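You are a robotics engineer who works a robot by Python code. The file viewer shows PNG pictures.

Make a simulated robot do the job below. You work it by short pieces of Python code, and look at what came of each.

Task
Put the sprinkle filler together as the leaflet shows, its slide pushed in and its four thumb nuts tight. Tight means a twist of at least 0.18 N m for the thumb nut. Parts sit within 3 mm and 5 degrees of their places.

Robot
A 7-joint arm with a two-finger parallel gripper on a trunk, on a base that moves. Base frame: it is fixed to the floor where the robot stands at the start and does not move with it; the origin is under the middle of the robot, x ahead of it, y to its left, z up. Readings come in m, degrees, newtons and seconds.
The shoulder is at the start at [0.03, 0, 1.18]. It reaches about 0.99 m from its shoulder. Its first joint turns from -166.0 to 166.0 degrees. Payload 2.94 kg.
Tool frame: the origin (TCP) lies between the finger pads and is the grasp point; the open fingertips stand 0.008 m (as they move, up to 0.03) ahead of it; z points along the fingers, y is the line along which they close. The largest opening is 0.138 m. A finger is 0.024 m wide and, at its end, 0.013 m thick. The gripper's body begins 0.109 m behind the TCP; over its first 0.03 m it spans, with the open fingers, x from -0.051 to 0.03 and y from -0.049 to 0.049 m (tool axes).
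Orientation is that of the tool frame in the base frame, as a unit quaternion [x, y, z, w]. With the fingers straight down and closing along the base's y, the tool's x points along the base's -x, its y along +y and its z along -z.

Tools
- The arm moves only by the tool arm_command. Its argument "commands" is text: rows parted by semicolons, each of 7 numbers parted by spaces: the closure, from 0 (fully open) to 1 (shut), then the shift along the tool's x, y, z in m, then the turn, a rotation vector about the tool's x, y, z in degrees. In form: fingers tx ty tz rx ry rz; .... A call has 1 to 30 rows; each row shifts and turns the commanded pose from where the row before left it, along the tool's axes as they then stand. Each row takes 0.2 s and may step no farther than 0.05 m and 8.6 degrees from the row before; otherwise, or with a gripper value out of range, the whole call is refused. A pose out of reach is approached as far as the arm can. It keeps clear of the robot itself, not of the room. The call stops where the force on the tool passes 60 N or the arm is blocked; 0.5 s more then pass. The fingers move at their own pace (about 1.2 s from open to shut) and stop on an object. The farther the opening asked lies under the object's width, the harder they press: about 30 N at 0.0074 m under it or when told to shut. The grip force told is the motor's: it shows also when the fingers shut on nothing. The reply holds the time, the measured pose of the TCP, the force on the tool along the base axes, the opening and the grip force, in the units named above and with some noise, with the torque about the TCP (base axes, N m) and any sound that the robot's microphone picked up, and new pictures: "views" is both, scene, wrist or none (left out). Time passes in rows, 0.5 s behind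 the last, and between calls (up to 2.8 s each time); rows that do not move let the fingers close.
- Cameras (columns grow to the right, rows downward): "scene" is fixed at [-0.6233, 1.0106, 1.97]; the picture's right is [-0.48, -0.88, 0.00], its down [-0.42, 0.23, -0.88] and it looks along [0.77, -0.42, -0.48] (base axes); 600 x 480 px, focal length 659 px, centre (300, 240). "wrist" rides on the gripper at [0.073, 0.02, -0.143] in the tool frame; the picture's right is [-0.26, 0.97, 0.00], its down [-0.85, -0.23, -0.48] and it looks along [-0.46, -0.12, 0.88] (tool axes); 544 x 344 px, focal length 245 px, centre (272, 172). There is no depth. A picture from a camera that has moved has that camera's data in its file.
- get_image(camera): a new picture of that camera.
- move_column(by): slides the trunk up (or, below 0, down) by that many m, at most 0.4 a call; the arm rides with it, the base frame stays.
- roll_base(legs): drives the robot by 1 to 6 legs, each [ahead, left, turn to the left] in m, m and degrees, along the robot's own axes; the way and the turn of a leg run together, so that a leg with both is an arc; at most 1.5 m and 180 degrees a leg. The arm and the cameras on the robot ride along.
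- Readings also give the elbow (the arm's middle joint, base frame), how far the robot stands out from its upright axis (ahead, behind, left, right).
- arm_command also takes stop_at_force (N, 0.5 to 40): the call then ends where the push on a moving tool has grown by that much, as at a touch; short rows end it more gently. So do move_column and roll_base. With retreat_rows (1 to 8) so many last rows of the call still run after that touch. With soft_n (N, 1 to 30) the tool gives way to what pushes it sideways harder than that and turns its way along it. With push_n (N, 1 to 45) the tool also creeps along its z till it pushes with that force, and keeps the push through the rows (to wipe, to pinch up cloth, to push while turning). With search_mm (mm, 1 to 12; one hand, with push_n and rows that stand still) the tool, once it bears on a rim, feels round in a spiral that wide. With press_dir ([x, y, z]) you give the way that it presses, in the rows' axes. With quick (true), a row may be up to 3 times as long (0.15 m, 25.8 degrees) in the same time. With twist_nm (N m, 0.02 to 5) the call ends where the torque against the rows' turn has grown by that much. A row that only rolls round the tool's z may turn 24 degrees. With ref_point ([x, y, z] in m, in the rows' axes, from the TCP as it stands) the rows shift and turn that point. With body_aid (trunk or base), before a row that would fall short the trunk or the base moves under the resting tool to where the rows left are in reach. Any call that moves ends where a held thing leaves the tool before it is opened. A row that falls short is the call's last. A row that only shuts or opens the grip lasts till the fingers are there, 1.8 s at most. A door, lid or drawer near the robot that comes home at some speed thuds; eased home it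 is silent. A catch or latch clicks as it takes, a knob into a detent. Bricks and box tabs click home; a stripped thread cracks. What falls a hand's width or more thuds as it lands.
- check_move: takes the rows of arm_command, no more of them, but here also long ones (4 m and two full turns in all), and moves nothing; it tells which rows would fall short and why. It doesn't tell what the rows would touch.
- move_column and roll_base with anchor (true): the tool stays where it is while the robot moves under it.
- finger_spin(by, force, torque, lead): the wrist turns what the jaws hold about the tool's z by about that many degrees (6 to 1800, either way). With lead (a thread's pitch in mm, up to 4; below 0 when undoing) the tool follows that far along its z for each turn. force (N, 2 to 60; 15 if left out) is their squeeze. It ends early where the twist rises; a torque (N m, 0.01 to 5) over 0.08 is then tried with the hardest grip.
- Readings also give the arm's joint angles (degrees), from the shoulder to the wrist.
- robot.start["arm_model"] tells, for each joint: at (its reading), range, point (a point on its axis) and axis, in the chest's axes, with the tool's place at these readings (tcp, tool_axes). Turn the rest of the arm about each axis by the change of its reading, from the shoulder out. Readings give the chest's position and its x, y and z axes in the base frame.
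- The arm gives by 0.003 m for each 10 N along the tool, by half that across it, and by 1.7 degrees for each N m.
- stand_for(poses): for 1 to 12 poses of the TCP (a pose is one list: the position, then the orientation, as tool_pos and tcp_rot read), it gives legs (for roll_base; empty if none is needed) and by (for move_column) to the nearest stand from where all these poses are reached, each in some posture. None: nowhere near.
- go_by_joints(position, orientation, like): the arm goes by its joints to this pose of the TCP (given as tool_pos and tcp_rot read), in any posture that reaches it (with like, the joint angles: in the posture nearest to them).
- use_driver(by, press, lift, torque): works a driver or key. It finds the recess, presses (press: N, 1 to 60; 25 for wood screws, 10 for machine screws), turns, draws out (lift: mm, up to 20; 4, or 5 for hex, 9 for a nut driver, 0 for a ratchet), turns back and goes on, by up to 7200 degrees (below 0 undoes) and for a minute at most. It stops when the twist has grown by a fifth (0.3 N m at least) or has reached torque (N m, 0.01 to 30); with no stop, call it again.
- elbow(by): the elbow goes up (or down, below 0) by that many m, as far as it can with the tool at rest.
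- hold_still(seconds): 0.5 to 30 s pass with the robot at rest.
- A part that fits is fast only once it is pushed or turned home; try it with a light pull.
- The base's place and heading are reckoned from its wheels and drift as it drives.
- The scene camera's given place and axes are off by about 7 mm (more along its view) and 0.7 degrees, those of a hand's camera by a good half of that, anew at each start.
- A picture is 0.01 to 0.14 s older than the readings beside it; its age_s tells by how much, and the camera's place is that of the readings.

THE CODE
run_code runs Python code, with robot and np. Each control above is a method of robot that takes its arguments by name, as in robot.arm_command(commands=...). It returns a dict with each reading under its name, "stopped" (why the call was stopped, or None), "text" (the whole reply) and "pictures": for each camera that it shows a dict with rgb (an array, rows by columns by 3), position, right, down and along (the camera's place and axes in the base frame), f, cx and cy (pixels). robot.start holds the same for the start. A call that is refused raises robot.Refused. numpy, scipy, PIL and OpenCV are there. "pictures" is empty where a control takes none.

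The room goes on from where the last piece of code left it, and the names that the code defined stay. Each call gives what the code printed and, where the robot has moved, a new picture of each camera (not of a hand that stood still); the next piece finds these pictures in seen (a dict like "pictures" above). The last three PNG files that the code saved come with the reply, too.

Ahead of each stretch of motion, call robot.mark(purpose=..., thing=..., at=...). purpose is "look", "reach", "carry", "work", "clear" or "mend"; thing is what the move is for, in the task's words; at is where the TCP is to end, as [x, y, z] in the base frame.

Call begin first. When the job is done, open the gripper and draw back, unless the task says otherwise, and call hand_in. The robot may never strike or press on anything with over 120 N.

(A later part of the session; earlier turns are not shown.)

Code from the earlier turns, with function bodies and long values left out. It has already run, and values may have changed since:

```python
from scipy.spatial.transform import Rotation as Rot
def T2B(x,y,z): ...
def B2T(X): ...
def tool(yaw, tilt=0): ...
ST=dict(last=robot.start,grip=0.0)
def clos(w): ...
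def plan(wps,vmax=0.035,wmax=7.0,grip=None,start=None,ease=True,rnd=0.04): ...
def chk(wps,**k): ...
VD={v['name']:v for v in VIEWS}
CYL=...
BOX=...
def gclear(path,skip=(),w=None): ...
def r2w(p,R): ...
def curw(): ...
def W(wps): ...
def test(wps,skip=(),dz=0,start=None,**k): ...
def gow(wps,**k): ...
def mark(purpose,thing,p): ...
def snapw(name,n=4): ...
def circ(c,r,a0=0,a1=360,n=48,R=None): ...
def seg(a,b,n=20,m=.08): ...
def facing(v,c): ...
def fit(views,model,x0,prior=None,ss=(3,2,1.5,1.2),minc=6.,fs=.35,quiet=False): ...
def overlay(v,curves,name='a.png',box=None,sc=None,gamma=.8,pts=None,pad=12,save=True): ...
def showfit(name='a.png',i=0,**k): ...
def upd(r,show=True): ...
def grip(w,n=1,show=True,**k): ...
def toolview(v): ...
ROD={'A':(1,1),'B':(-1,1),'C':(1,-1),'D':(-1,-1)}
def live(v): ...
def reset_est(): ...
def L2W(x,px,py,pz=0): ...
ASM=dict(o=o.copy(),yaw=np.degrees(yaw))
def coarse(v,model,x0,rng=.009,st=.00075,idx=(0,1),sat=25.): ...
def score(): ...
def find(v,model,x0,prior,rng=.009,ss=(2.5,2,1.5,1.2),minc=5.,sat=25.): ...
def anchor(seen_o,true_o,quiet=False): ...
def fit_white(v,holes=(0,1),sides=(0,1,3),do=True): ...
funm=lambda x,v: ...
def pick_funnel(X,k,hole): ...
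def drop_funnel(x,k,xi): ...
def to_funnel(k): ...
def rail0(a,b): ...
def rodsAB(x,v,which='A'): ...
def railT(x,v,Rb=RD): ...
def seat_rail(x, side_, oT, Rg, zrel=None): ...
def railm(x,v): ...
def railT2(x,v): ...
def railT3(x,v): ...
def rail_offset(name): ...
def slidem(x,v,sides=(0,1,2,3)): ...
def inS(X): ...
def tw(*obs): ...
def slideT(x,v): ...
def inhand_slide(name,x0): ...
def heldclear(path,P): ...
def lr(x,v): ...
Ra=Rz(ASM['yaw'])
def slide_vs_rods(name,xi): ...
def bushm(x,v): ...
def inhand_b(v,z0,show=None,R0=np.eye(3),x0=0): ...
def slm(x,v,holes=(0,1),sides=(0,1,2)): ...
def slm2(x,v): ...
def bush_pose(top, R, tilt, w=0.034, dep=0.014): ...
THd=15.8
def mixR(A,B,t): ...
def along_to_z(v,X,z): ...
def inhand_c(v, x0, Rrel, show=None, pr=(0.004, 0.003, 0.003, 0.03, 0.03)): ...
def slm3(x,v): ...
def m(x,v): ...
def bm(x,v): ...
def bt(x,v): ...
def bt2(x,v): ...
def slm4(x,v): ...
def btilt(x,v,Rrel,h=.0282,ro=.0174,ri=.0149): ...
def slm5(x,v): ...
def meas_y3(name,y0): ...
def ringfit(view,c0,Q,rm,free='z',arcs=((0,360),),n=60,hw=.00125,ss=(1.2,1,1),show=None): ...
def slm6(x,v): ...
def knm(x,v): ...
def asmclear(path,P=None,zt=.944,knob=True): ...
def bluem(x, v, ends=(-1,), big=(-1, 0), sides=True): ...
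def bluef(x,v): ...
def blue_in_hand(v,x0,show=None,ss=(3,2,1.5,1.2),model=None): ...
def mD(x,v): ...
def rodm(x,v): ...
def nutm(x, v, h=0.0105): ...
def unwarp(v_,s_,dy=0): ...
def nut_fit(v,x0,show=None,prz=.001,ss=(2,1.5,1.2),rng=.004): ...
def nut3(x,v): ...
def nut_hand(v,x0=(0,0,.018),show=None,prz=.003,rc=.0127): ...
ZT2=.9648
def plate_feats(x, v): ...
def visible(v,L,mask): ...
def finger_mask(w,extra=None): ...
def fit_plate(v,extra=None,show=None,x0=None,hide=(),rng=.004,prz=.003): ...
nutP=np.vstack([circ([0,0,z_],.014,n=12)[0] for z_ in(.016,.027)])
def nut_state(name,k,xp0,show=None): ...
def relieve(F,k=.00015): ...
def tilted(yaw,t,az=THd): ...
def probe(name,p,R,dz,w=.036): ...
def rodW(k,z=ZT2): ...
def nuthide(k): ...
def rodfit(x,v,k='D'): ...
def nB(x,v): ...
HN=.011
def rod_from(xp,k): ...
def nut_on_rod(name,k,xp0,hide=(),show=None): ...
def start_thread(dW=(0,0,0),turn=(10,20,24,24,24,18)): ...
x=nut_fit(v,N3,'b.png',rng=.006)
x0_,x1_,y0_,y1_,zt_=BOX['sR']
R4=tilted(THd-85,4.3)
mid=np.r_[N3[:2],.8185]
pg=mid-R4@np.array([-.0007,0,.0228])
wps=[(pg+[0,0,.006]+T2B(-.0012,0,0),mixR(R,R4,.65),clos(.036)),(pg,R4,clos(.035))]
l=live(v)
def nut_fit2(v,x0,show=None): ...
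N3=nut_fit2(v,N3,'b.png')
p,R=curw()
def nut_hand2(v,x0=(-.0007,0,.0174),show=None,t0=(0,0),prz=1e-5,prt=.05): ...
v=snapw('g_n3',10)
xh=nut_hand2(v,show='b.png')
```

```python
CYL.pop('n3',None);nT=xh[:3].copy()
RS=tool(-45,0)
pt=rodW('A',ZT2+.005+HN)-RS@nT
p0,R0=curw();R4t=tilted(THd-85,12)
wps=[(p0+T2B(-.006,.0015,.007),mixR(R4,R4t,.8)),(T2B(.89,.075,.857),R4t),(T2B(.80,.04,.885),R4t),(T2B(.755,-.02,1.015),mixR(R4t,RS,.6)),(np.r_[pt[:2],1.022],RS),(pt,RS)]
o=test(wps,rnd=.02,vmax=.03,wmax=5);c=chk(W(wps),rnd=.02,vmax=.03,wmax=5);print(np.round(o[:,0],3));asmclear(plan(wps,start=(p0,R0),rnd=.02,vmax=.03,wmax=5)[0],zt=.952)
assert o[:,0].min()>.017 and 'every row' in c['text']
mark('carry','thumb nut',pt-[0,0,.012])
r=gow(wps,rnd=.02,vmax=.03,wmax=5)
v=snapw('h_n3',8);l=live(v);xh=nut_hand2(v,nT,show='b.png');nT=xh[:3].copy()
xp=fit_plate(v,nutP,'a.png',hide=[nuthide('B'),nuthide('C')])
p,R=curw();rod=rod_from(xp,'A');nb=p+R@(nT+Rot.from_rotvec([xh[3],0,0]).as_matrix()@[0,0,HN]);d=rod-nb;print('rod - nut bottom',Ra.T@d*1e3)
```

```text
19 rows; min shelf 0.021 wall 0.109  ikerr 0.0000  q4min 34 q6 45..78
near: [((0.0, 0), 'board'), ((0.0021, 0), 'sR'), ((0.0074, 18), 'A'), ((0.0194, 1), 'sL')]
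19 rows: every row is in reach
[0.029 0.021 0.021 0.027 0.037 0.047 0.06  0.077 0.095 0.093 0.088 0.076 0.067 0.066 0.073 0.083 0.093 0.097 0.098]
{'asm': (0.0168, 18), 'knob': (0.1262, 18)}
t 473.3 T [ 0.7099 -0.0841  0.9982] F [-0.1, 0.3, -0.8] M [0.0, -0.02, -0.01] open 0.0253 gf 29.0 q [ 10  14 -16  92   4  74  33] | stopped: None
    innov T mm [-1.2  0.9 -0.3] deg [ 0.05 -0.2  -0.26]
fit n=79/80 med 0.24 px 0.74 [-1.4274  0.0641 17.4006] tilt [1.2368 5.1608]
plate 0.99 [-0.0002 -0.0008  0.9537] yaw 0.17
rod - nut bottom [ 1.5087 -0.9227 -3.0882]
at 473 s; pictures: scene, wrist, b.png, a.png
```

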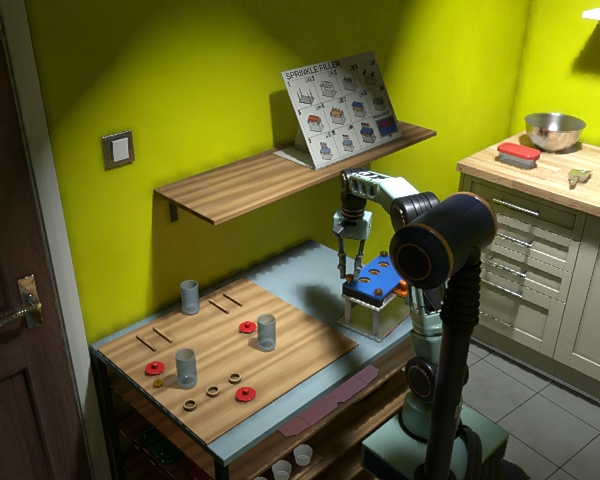

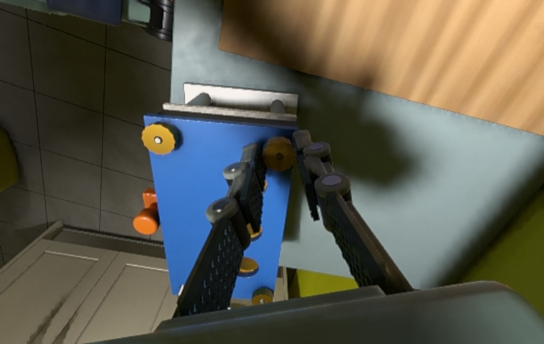

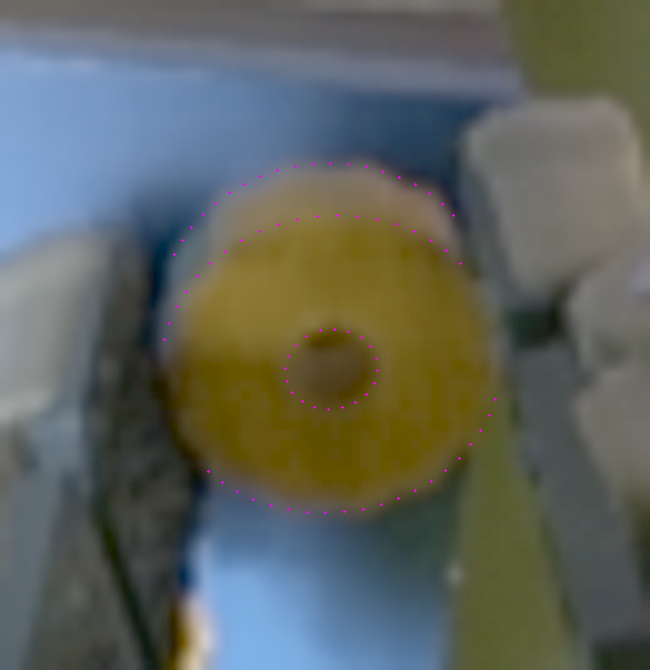

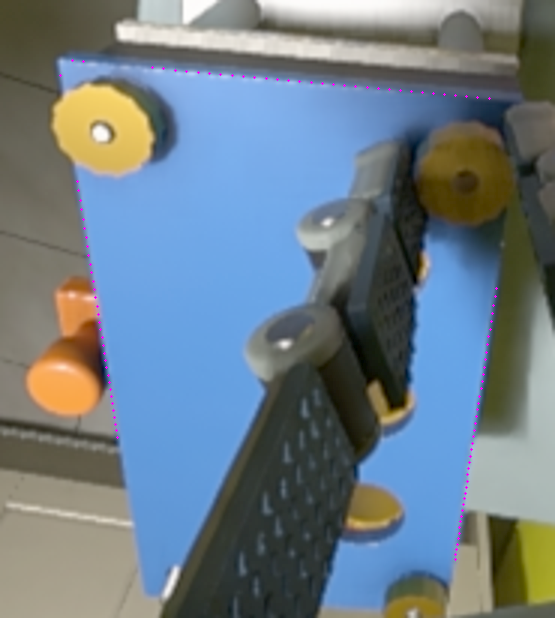

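```python
zB=fit([l],nB,[.0003,.0007,.0115,.0087,.0015],prior=[.001,.001,.0005,.002,.002],ss=(2,1.5,1.2,1));print('nut B',zB*1e3,score())
d2=d-R@[.0005,0,0]
pa=p+np.r_[d2[:2],-.0005];pe=pa+[0,0,d[2]-.0075]
r=gow([(pa,R),(pe,R)],vmax=.0016,stop_at_force=3,rnd=.0002)
xh,xp,d=nut_on_rod('i_n3','A',xp,'BC','b.png')
```

```text
fit n=52/52 med 0.18 px nut B [ 0.4673  0.0974 11.5462  8.3344  1.3668] 0.9423076923076923
t 475.0 T [ 0.7143 -0.0867  0.9956] F [-0.3, 0.6, 0.4] M [0.0, -0.01, -0.02] open 0.0253 gf 28.0 q [ 11  15 -16  91   4  74  33] | stopped: stopped in row 6: the force on the tool changed by as much as was asked; the commanded pose now lies on the row's line, as far along as the tool got
    innov T mm [ 0.6 -0.2  0. ] deg [ 0.1  -0.15 -0.16]
nut in hand 0.92 [-1.2085  0.188  17.4008] turn 8.8 hole 3.11
plate 0.99 [-0.0013 -0.0004  0.953 ] yaw 0.17
nut bottom - rod [ 1.6235 -0.5787  1.7799]
at 475 s; pictures: scene, wrist, b.png
```

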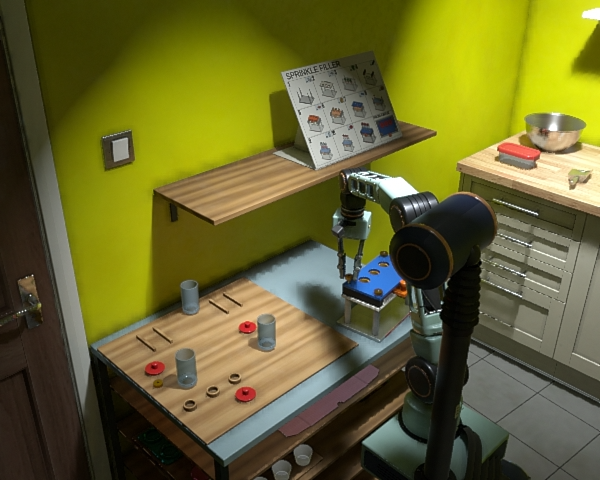

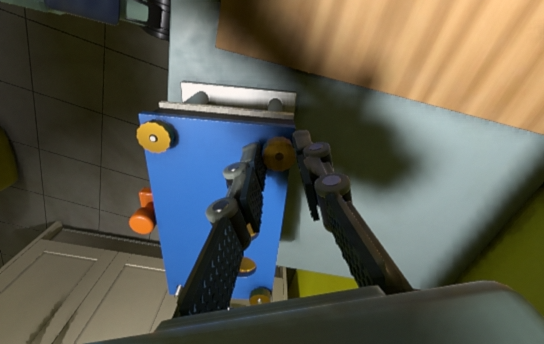

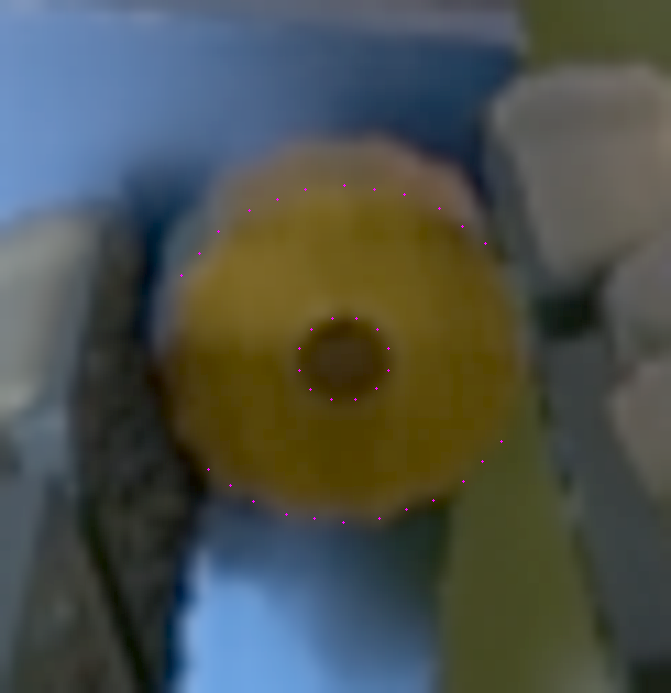

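```python
p,R=curw()
pa=p+Ra@[-.0013,.0003,.0002];pe=pa+[0,0,-.0085]
r=gow([(pa,R),(pe,R)],vmax=.0014,stop_at_force=3,rnd=.0002)
xh,xp,d=nut_on_rod('i_n3b','A',xp,'BC','b.png')
```

```text
t 476.5 T [ 0.714  -0.0864  0.9952] F [-0.9, -0.5, -0.5] M [0.03, -0.02, 0.04] open 0.0253 gf 28.9 q [ 11  15 -16  92   4  74  33] | stopped: stopped in row 5: the force on the tool changed by as much as was asked; the commanded pose now lies on the row's line, as far along as the tool got
    innov T mm [-0.1  0.2 -0.4] deg [ 0.07 -0.12 -0.12]
nut in hand 0.89 [-1.2477  0.1598 17.4008] turn 6.5 hole 3.12
plate 0.96 [-0.0009 -0.0007  0.9532] yaw 0.15
nut bottom - rod [ 1.336  -0.2648  1.4655]
at 476 s; pictures: scene, wrist, b.png
```

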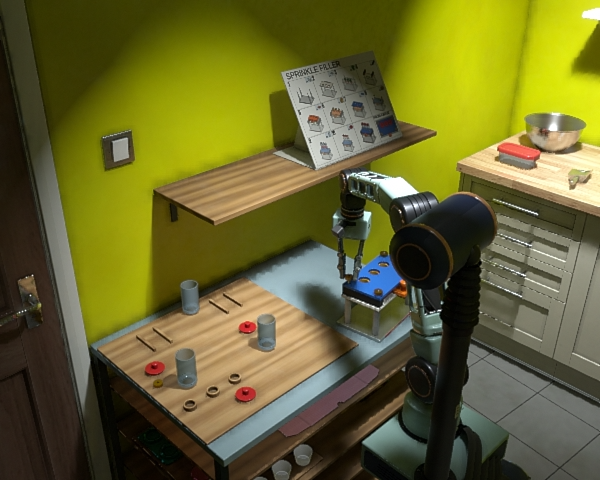

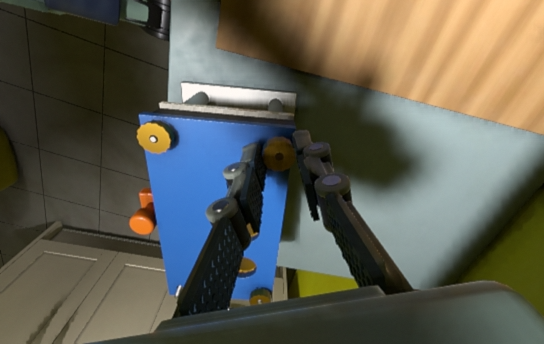

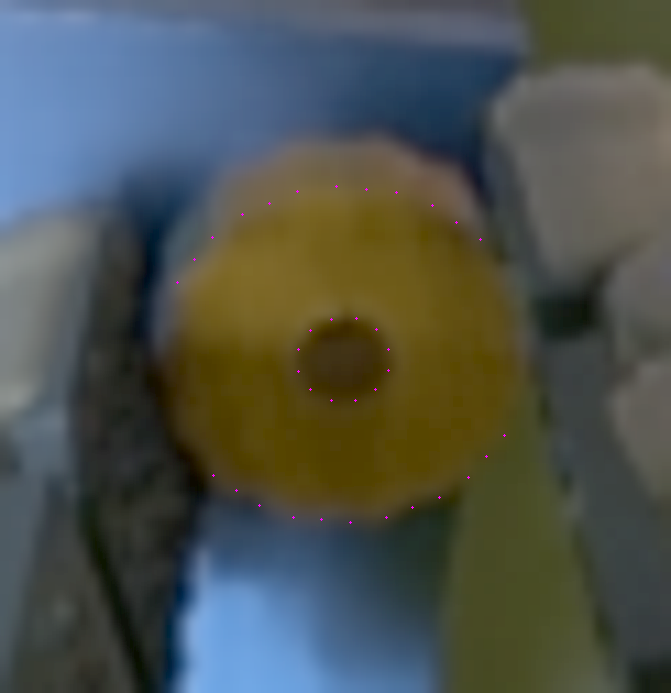

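```python
p,R=curw()
r=gow([(p+Ra@[-.0013,.0002,.0003],R)],vmax=.003,ease=False,tail=1)
xh,xp,d=nut_on_rod('i_n3c','A',xp,'BC')
```

```text
t 476.9 T [ 0.713  -0.0885  0.9952] F [0.1, 0.3, 0.7] M [0.02, 0.02, -0.01] open 0.0253 gf 28.4 q [ 11  15 -16  92   4  74  33] | stopped: None
    innov T mm [ 1.3 -1.4 -0.6] deg [ 0.07 -0.14 -0.15]
nut in hand 0.86 [-1.2223  0.201  17.4008] turn 5.5 hole 3.1
plate 0.99 [-0.0014 -0.0001  0.9536] yaw 0.17
nut bottom - rod [ 0.6672 -0.6723  1.3768]
at 477 s; pictures: scene, wrist
```

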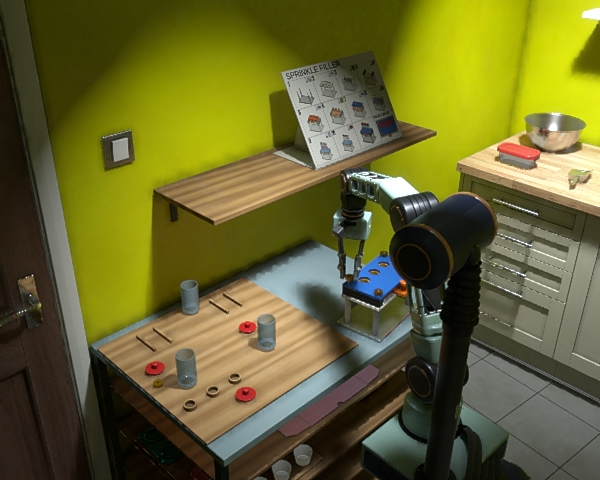

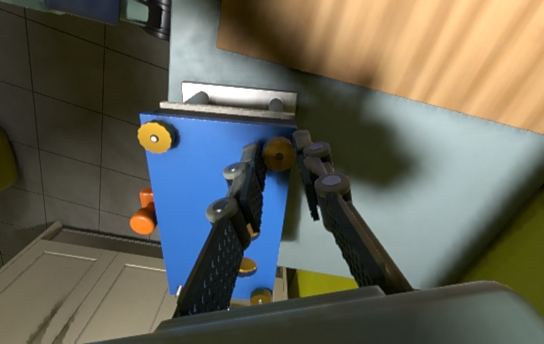

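```python
p,R=curw();mark('work','thumb nut',p-[0,0,.014])
r=start_thread(Ra@[-.0006,.0003,0],turn=(0,10,20,24,24,18))
xh,xp2,d=nut_on_rod('t_n3','A',xp,'BC','b.png')
```

```text
t 479.3 T [ 0.711  -0.0866  0.9879] F [2.7, -0.34, 2.65] M [-0.03, -0.11, 0.0] open 0.0234 gf 24.8 q [  0  16 -29  93   8  73 126] | stopped: None
nut in hand 0.89 [ 0.2918  0.2371 17.4005] turn 11.6 hole 2.95
plate 0.93 [-0.0025  0.0004  0.9518] yaw 0.14
nut bottom - rod [ 1.3011 -0.8757 -5.6383]
at 479 s; pictures: scene, wrist, b.png
```

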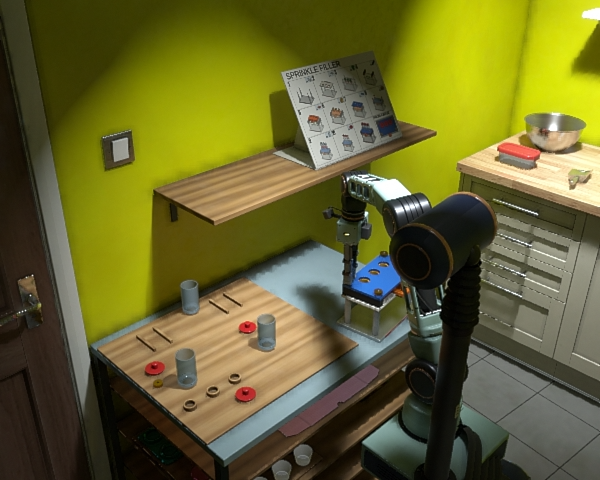

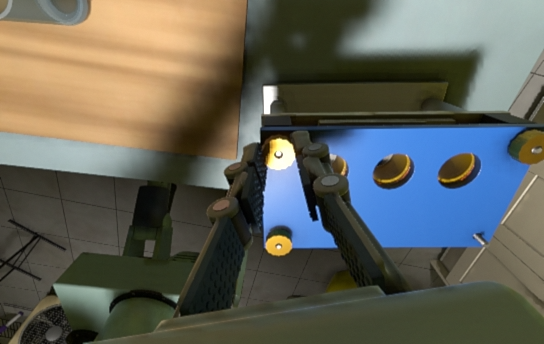

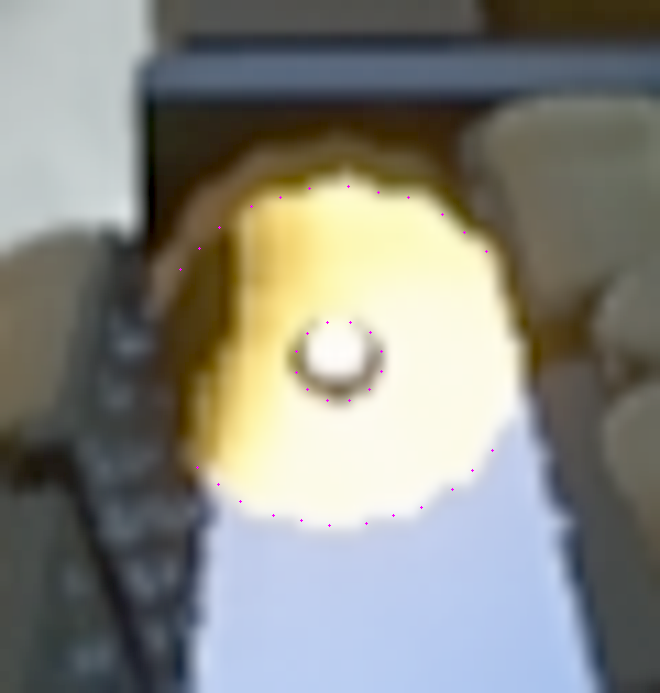

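```python
p,R=curw()
r=grip(.035)
r=gow([(p+[0,0,-.0027],R)],vmax=.003,ease=False,tail=1)
r=upd(robot.finger_spin(by=1800,force=15,torque=.26,lead=1.0));reset_est();ST['grip']=clos(r['opening'])
xh,xp2,d=nut_on_rod('t_n3b','A',xp2,'BC','b.png')
```

```text
t 480.3 T [ 0.7109 -0.0866  0.9878] F [0.07, -0.22, 0.05] M [-0.01, 0.0, 0.02] open 0.0352 gf 0.1 q [  0  16 -29  93   8  73 126] | stopped: None
t 480.8 T [ 0.7099 -0.0854  0.9841] F [0.5, 0.1, -0.2] M [0.0, 0.05, 0.0] open 0.0352 gf 0.0 q [  0  16 -29  93   8  72 126] | stopped: None
    innov T mm [-2.4  1.4 -0.2] deg [-0.13  0.    0.29]
t 544.2 T [ 0.7125 -0.0868  0.9808] F [-0.08, -0.09, 0.08] M [0.01, -0.03, -0.01] open 0.0363 gf 0.0 q [ -4  17 -33  94   9  72 155] | stopped: None
    fingers rolled: 1110.0 | strokes: 7
nut in hand 0.78 [-2.0114 -0.4338 17.4004] turn 9.0 hole 1.98
plate 0.94 [-0.003   0.0001  0.953 ] yaw 0.13
nut bottom - rod [ -0.7897  -0.2199 -13.2988]
at 544 s; pictures: scene, wrist, b.png
```

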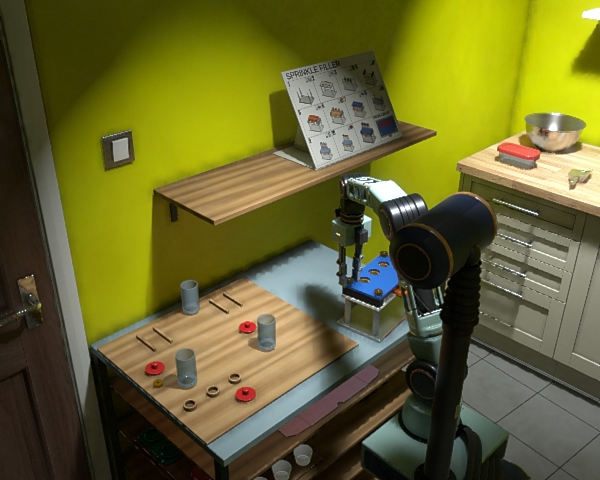

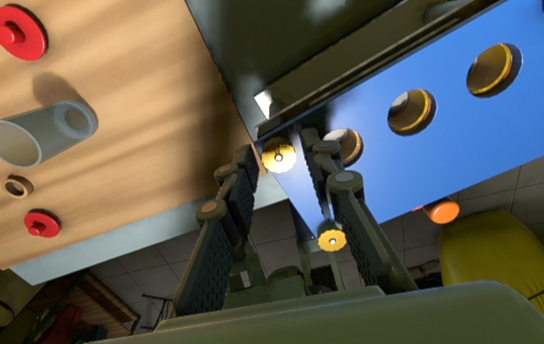

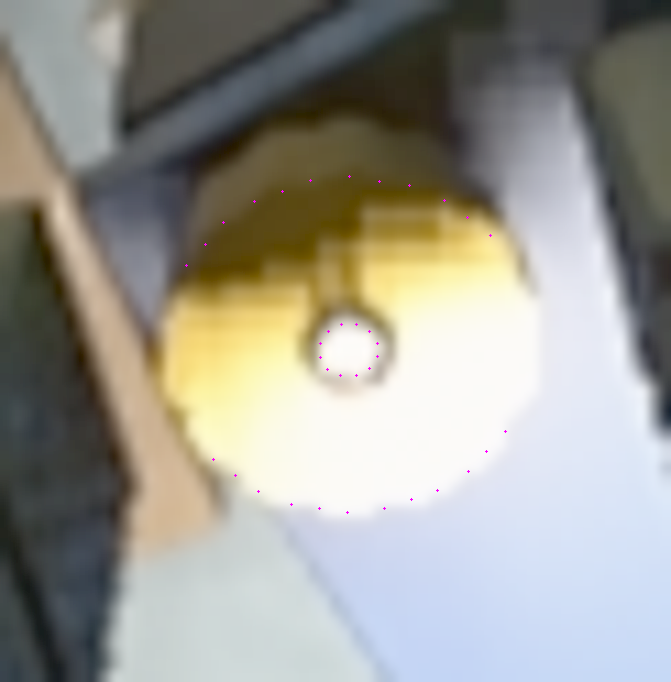

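```python
r=upd(robot.finger_spin(by=900,force=15,torque=.26,lead=0.4));reset_est();ST['grip']=clos(r['opening'])
xh,xp2,d=nut_on_rod('t_n3c','A',xp2,'BC','b.png')
```

```text
t 575.7 T [ 0.711  -0.0874  0.9792] F [0.37, -0.12, 0.76] M [0.0, -0.02, -0.05] open 0.0355 gf 0.0 q [  6  16 -22  93   5  72  77] | stopped: the twist at the wrist rose to the torque asked for
    fingers rolled: 318.0 | strokes: 4
nut in hand 0.75 [-1.4516 -0.2737 17.4007] turn 9.3 hole 2.0
plate 1.00 [-0.0028 -0.0005  0.9511] yaw -0.09
nut bottom - rod [ -0.3475  -1.1088 -13.2338]
at 576 s; pictures: scene, wrist, b.png
```

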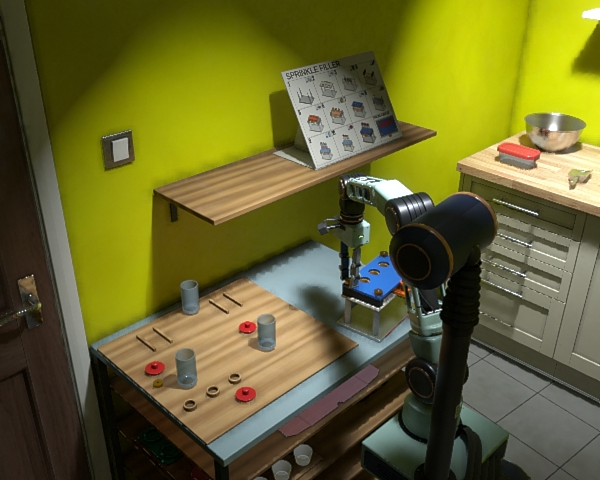

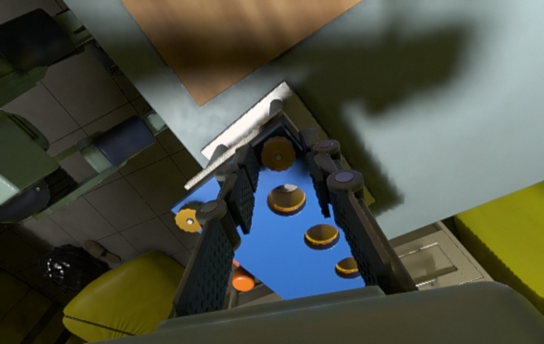

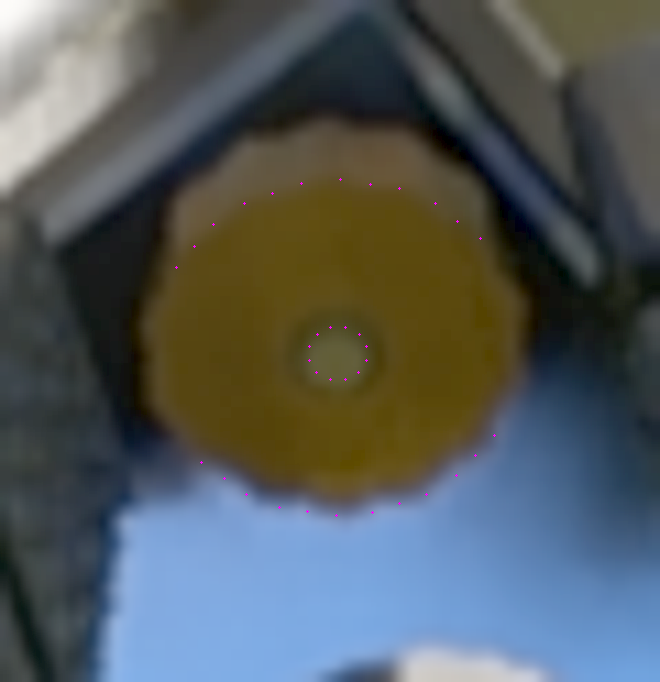

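```python
CYL['A']=(*CYL['A'][:2],.013,.9645)
p0,R0=curw();print(np.degrees(np.arctan2(-R0[1,0],-R0[0,0])))
N1=T2B(.867,.467,.8228)
for yaw in (-110,-90,-70,-55,-40):
    R_=tool(yaw,0);print(yaw,end=' ');gclear([(np.r_[N1[:2],z_],R_,clos(.037)) for z_ in(.841,.86,.88,.90,.93)],skip=('n1',))
R5=tool(-70,0)
ph=np.r_[N1[:2],.856]
wps=[(p0+[0,0,.038],R0,clos(.037)),(T2B(.73,.08,1.0),mixR(R0,R5,.5),clos(.038)),(T2B(.80,.37,.965),R5,clos(.038)),(T2B(.858,.462,.94),R5,clos(.038)),(ph,R5,clos(.038))]
o=test(wps,rnd=.025);c=chk(W(wps),rnd=.025);print(np.round(o[:,3]))
```

```text
-89.67163127668937
-110 near: [((-0.0001, 0), 'board'), ((0.0065, 0), 'l2')]
-90 near: [((-0.0001, 0), 'board'), ((0.0062, 0), 'l2')]
-70 near: [((-0.0001, 0), 'board'), ((0.0062, 1), 'l2'), ((0.0181, 0), 't3')]
-55 near: [((-0.0001, 0), 'board'), ((0.0095, 0), 't3'), ((0.0111, 1), 'l2')]
-40 near: [((-0.0001, 0), 'board'), ((0.0062, 0), 't3'), ((0.0176, 0), 'l2')]
23 rows; min shelf 0.049 wall 0.224  ikerr 0.0002  q4min 11 q6 74..102
near: [((0.0031, 0), 'A'), ((0.0058, 22), 'l2'), ((0.0081, 22), 'n1'), ((0.0107, 18), 't3'), ((0.0149, 22), 'board')]
23 rows: every row is in reach
[91. 89. 90. 92. 93. 94. 94. 93. 92. 90. 87. 84. 81. 77. 72. 66. 58. 48. 32. 11. 22. 26. 27.]
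at 576 s; pictures: scene, wrist
```

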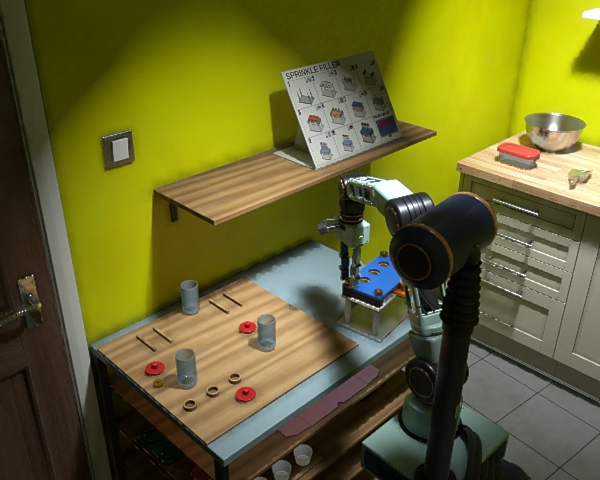

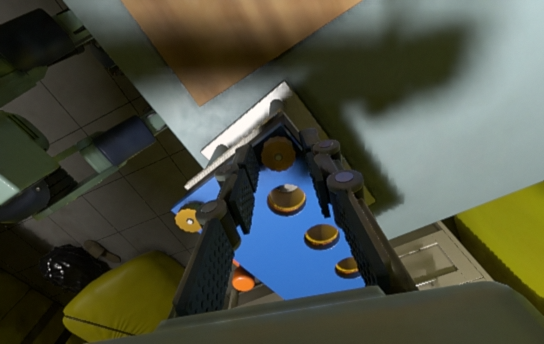

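```python
R5=tool(-85,0);R5t=tilted(-85,7,az=THd+32)
wps=[(p0+[0,0,.038],R0,clos(.037)),(T2B(.73,.08,1.0),mixR(R0,R5t,.5),clos(.038)),(T2B(.81,.39,.97),R5t,clos(.038)),(T2B(.866,.466,.945),R5t,clos(.038)),(ph,R5,clos(.038))]
o=test(wps,rnd=.02);c=chk(W(wps),rnd=.02);print(np.round(o[:,3]))
assert o[:,3].min()>20 and 'every row' in c['text']
mark('reach','thumb nut',np.r_[N1[:2],.841])
r=gow(wps,rnd=.02)
v=snapw('n1h',8);x=nut_fit(v,N1,rng=.007);N1=nut_fit2(v,np.r_[x[:2],.8228],'b.png')
```

```text
23 rows; min shelf 0.061 wall 0.223  ikerr 0.0000  q4min 27 q6 69..87
near: [((0.0031, 0), 'A'), ((0.0049, 22), 'l2'), ((0.008, 22), 'n1'), ((0.0149, 22), 'board'), ((0.0208, 17), 't3')]
23 rows: every row is in reach
[91. 89. 91. 93. 95. 96. 97. 96. 95. 93. 91. 88. 85. 82. 77. 72. 66. 57. 45. 36. 33. 30. 27.]
t 580.8 T [0.8676 0.4694 0.8523] F [0.0, 0.1, -0.2] M [0.02, -0.05, -0.03] open 0.0371 gf 0.0 q [-33  66  -4  26   4  88 132] | stopped: None
    innov T mm [ 0.7 -1.3 -3.5] deg [-0.34  0.11 -0.36]
nut 0.92 [0.8628 0.4661 0.823 ] in tool [-1.373  -4.1584 32.3109] [13.0036  3.1439]
fit n=66/66 med 0.24 px 0.83 [0.8626 0.4661 0.8228] in tool [-1.371  -4.3031 32.4643]
at 581 s; pictures: scene, wrist, b.png
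```

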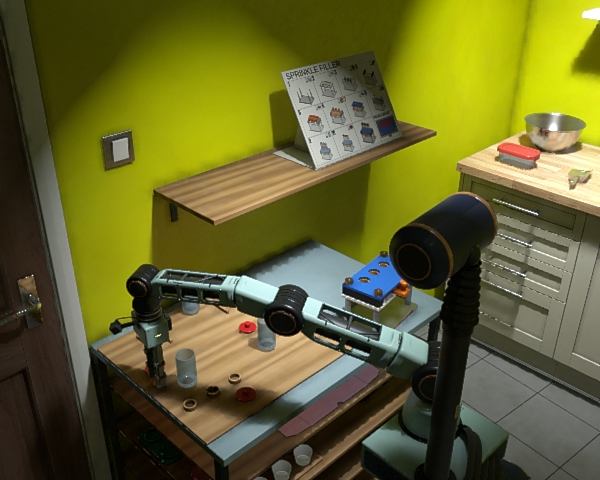

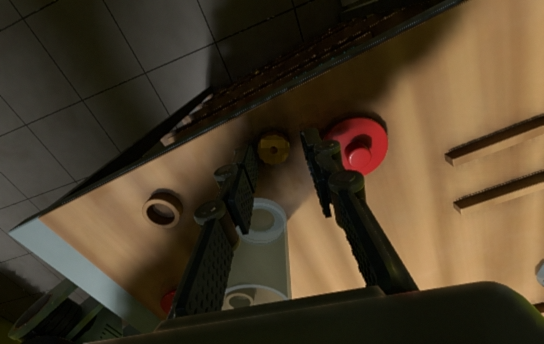

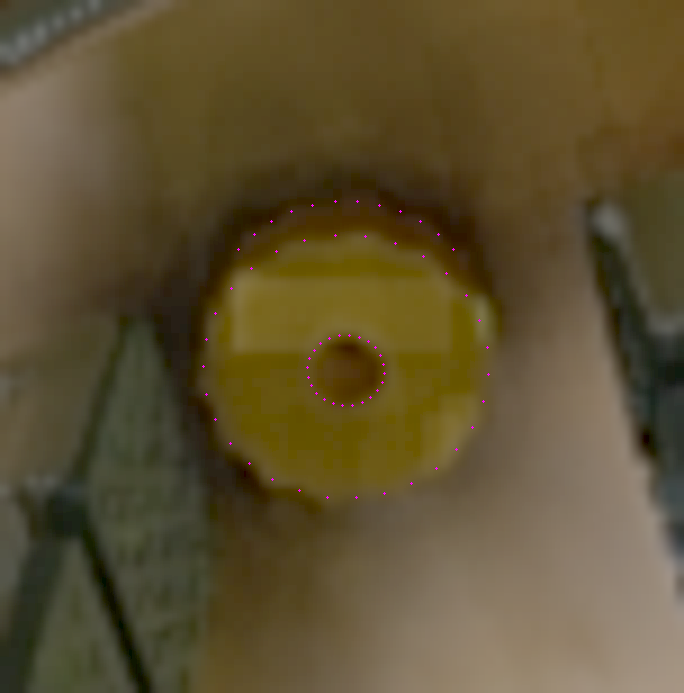

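```python
pg=np.r_[N1[:2],.8422]-R5@np.array([-.0013,-.0004,0])
r=gow([(pg+[0,0,.009],R5,clos(.036)),(pg,R5,clos(.036))],vmax=.004,stop_at_force=4,rnd=.002)
v=snapw('n1d',10);x=nut_fit(v,N1);N1=nut_fit2(v,N1,'b.png');xh=nut_hand(v,(0,0,.017))
```

```text
t 582.4 T [0.8628 0.4688 0.8406] F [-0.6, -0.3, -0.6] M [0.01, 0.02, 0.0] open 0.0371 gf 0.1 q [-33  64  -4  33   4  83 131] | stopped: None
    innov T mm [ 0.3 -1.6 -2.2] deg [-0.12 -0.09 -0.  ]
nut 0.92 [0.8636 0.4665 0.8229] in tool [-0.7363  0.4832 19.2102] [12.9676  3.22  ]
fit n=66/66 med 0.22 px 0.94 [0.8636 0.4664 0.8228] in tool [-0.7679  0.4996 19.3245]
nut in hand 0.94 [ 0.4624  0.7815 16.5124] turn -4.0 hole 3.17
at 582 s; pictures: scene, wrist, b.png
```

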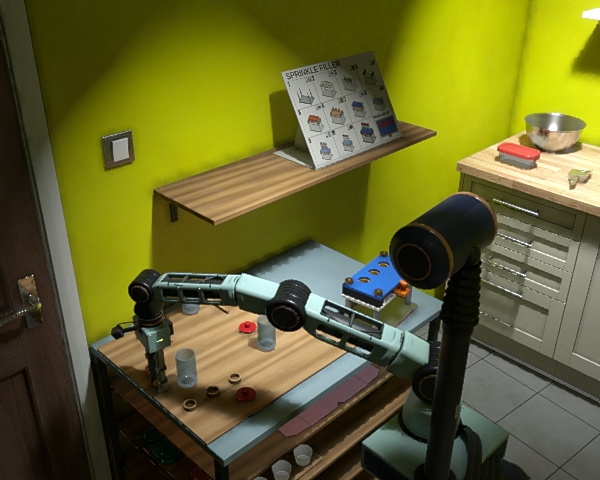

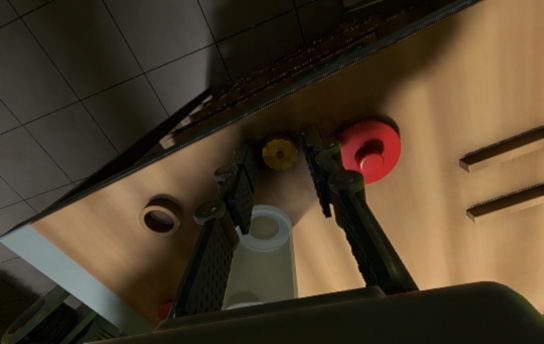

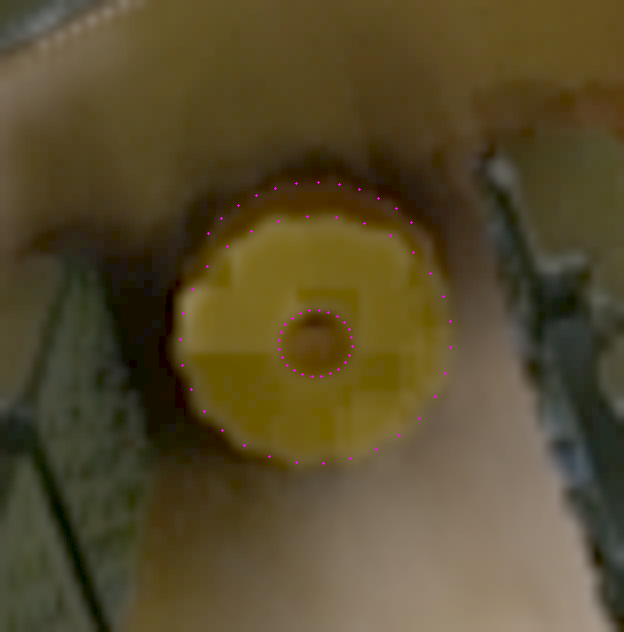

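```python
p,R=curw()
r=gow([(p+R@[.0007,.0005,.0004],R5,clos(.036))],vmax=.003,ease=False,tail=1)
r=grip(.0185)
v=snapw('g_n1',8);xh=nut_hand(v,(0,0,.016));xh=nut_hand(v,(0,0,.0174),prz=1e-5,show='b.png');nT=xh[:3].copy()
CYL.pop('n1',None)
RS=tool(ASM['yaw']+10,0)
pt=rodW('D',ZT2+.005+HN)-RS@nT
p0,R0=curw()
wps=[(T2B(.864,.466,.948),R5t),(T2B(.80,.38,.975),R5t),(T2B(.66,-.05,1.025),mixR(R5,RS,.7)),(np.r_[pt[:2],1.025],RS),(pt,RS)]
o=test(wps,rnd=.02);c=chk(W(wps),rnd=.02);print(np.round(o[:,3]));asmclear(plan(wps,start=(p0,R0),rnd=.02)[0][:-2],zt=.965)
```

```text
t 582.9 T [0.8636 0.4681 0.8388] F [-0.1, 0.0, 0.4] M [0.0, 0.01, 0.04] open 0.0371 gf 0.0 q [-33  64  -4  32   4  84 131] | stopped: None
    innov T mm [ 0.3 -1.2 -2.8] deg [-0.08 -0.04 -0.01]
t 584.0 T [0.8635 0.4681 0.8387] F [0.09, 0.17, -0.01] M [0.02, 0.03, -0.01] open 0.0253 gf 23.8 q [-33  64  -4  32   4  84 131] | stopped: None
nut in hand 0.94 [-0.3129 -0.1807 15.425 ] turn -1.6 hole 3.29
nut in hand 0.86 [-1.2191 -0.3337 17.3998] turn -2.1 hole 3.3
29 rows; min shelf 0.061 wall 0.228  ikerr 0.0000  q4min 34 q6 69..83
near: [((0.0075, 28), 'D'), ((0.0138, 0), 'board'), ((0.0174, 0), 'l2'), ((0.0206, 4), 't3')]
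29 rows: every row is in reach
[ 34.  36.  37.  42.  53.  63.  71.  77.  82.  86.  89.  92.  95.  96.  98.  99. 100. 100. 100.  99.  97.  95.  92.  88.  84.  79.  73.  73.  75.]
{'asm': (0.0306, 26), 'knob': (0.052, 24)}
at 584 s; pictures: scene, wrist, b.png
```

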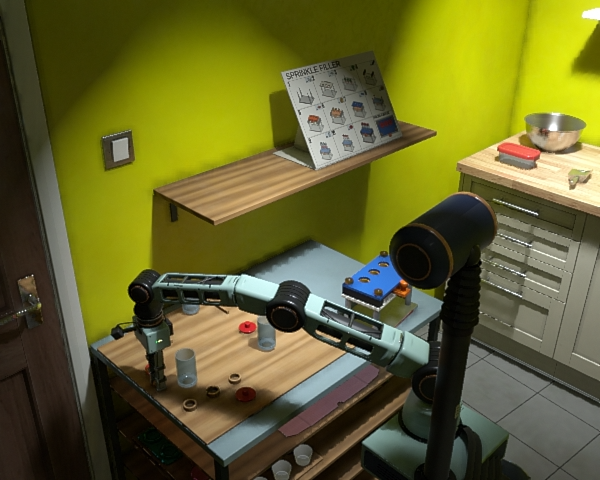

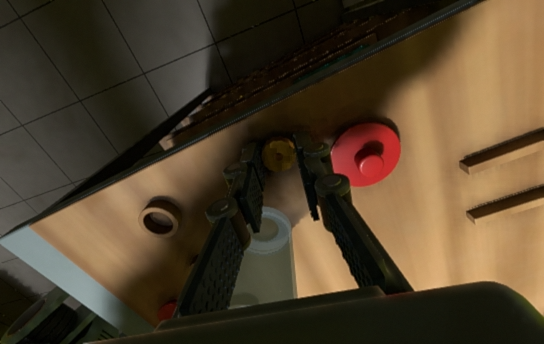

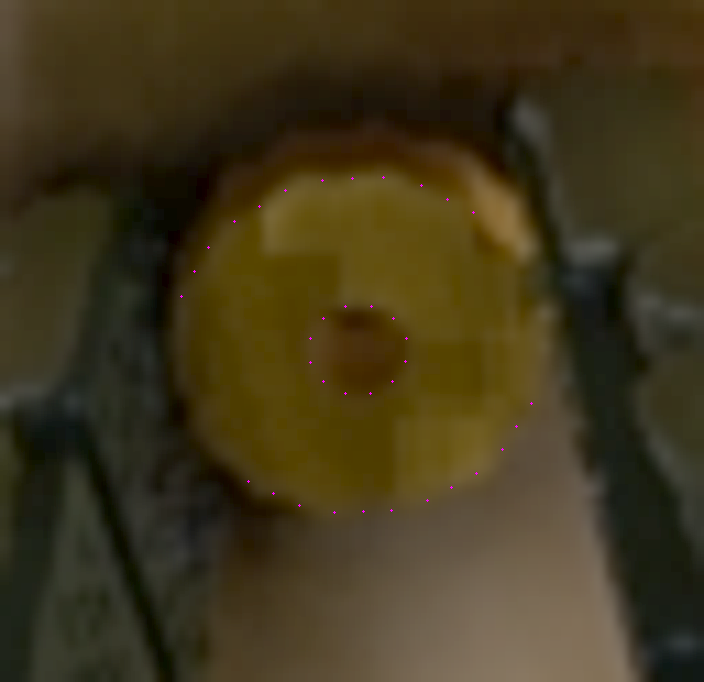

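```python
nT=np.array([-.0008,-.00025,.0165])
RS=tool(-40,0)
pt=rodW('D',ZT2+.0055+HN)+Ra@[-.0005,-.0005,0]-RS@nT
wps=[(T2B(.864,.466,.948),R5t),(T2B(.80,.38,.975),R5t),(T2B(.66,-.05,1.025),mixR(R5,RS,.8)),(np.r_[pt[:2],1.025],RS),(pt,RS)]
o=test(wps,rnd=.02);c=chk(W(wps),rnd=.02);assert 'every row' in c['text']
mark('carry','thumb nut',pt-[0,0,.013])
r=gow(wps,rnd=.02)
v=snapw('h_n1',8);l=live(v);xh=nut_hand(v,nT,prz=1e-5,show='b.png');nT=xh[:3].copy()
xp=fit_plate(v,nutP,'a.png',hide=[nuthide(k) for k in 'ABC'])
def nutK(x,v,k):
    c=L2W(xp,ROD[k][0]*.048+x[0],ROD[k][1]*.097+x[1],x[2]);f=facing(v,c);return [circ(c,.0125,n=30),circ(c-[0,0,x[3]],.0125,f-50,f+50,12),circ(c+[0,0,x[4]],.0022,n=10)]
zC=fit([l],lambda x,v:nutK(x,v,'C'),[.0003,.0005,.0115,.0087,.0015],prior=[.001,.001,.0005,.002,.002],ss=(2,1.5,1.2,1));print('nut C',zC*1e3,score())
p,R=curw();rod=rod_from(xp,'D');nb=p+R@(nT+[0,0,HN]);d=rod-nb;print('rod - nut bottom',Ra.T@d*1e3)
```

```text
29 rows; min shelf 0.067 wall 0.228  ikerr 0.0000  q4min 34 q6 69..83
near: [((0.0072, 28), 'D'), ((0.0138, 0), 'board'), ((0.0174, 0), 'l2'), ((0.0206, 4), 't3')]
29 rows: every row is in reach
t 590.3 T [ 0.6483 -0.293   0.9967] F [0.4, -0.7, -0.3] M [0.02, -0.02, -0.03] open 0.0253 gf 23.6 q [ 30  28 -26  75  12  80   0] | stopped: None
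    innov T mm [ 1.5 -0.1 -1.5] deg [-0.3   0.37 -0.17]
nut in hand 0.97 [-0.7327 -0.0915 16.5   ] turn -2.8 hole 3.17
plate 0.90 [-0.0031 -0.0008  0.9539] yaw 0.21
fit n=51/52 med 0.14 px nut C [ 0.511   0.1764 10.9825  7.8916  1.5647] 0.9038461538461539
rod - nut bottom [-1.2584 -0.5516 -3.0514]
at 590 s; pictures: scene, wrist, b.png, a.png
```

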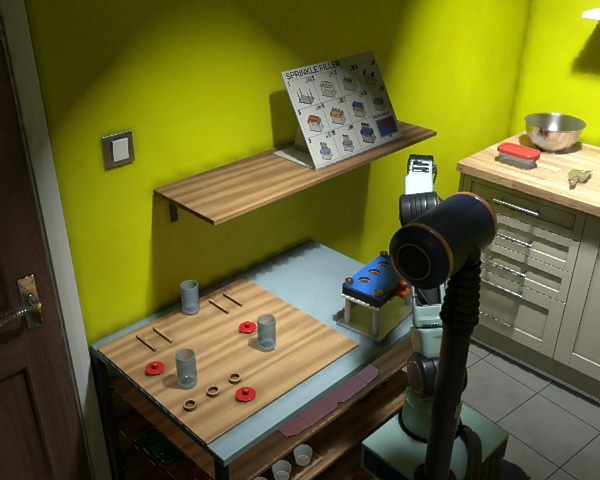

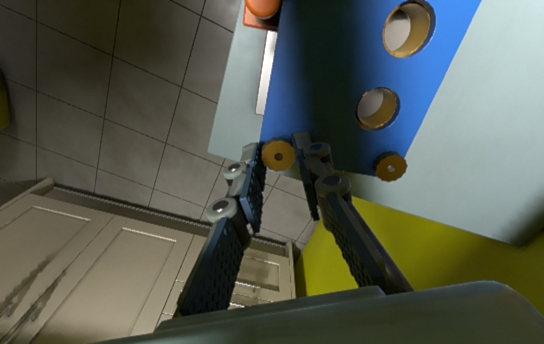

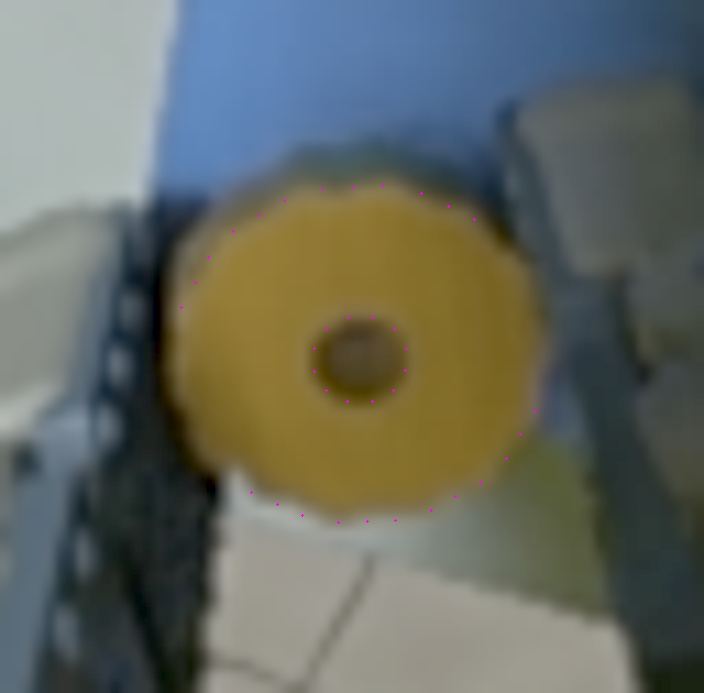

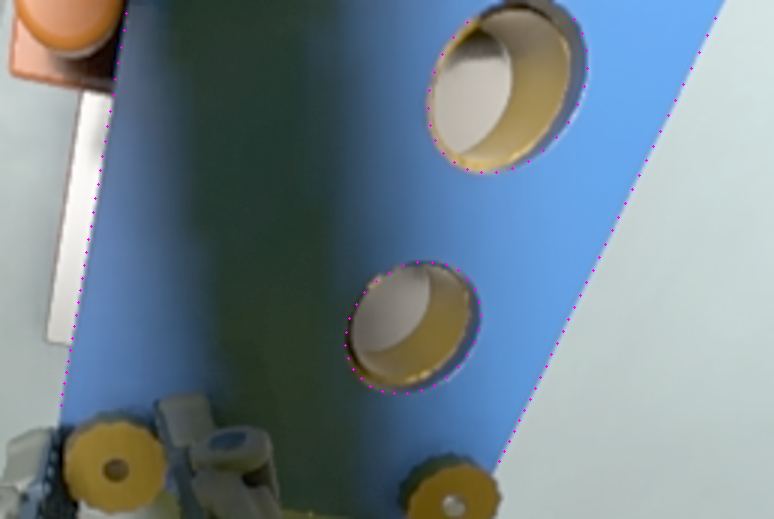

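```python
ROFF=np.array([.0004,.0003])
rod=rod_from(xp,'D');d=rod-nb
r=gow([(p+np.r_[d[:2],-.002],R)],vmax=.002,ease=False,tail=1)
xh,xp,d=nut_on_rod('i_n1','D',xp,'ABC')
```

```text
t 590.9 T [ 0.6465 -0.2928  0.9949] F [0.0, 0.0, -1.2] M [0.0, -0.01, 0.0] open 0.0253 gf 23.6 q [ 30  28 -26  75  12  80   0] | stopped: None
    innov T mm [ 0.4  0.5 -0.9] deg [-0.1   0.24 -0.12]
nut in hand 0.94 [-0.714  -0.0956 16.5   ] turn -3.5 hole 3.19
plate 0.91 [-0.0026 -0.0006  0.953 ] yaw 0.25
nut bottom - rod [-0.5809 -0.2116  1.9287]
at 591 s; pictures: scene, wrist
```

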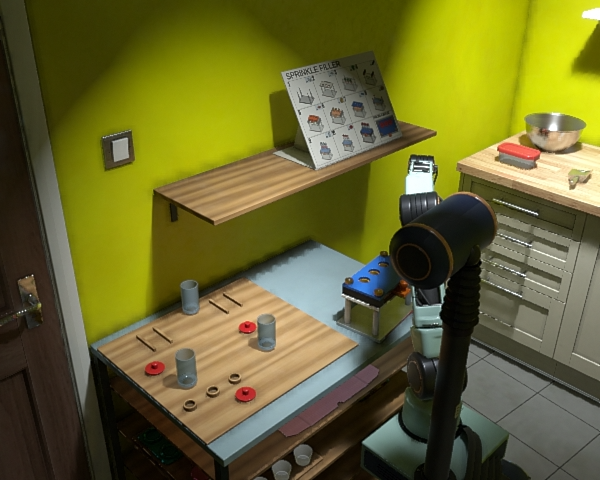

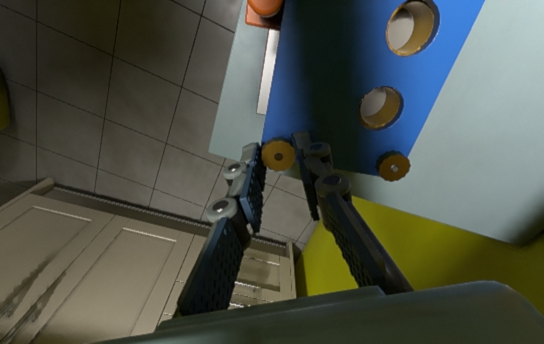

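```python
p,R=curw();mark('work','thumb nut',p-[0,0,.014])
r=start_thread(np.r_[d[:2]*.7,0],turn=(0,0,10,20,24,24,24,18))
xh,xp2,d=nut_on_rod('t_n1','D',xp,'ABC','b.png')
```

```text
t 593.8 T [ 0.646  -0.2934  0.9847] F [-3.08, 0.99, 1.94] M [0.03, 0.05, 0.02] open 0.0239 gf 16.8 q [ 17  33 -49  76  25  81 111] | stopped: None
nut in hand 0.71 [ 0.2035 -0.0695 16.4996] turn 14.2 hole 2.93
plate 0.83 [-0.0038  0.0003  0.9519] yaw 0.21
nut bottom - rod [-0.2509  0.4729 -7.559 ]
at 594 s; pictures: scene, wrist, b.png
```

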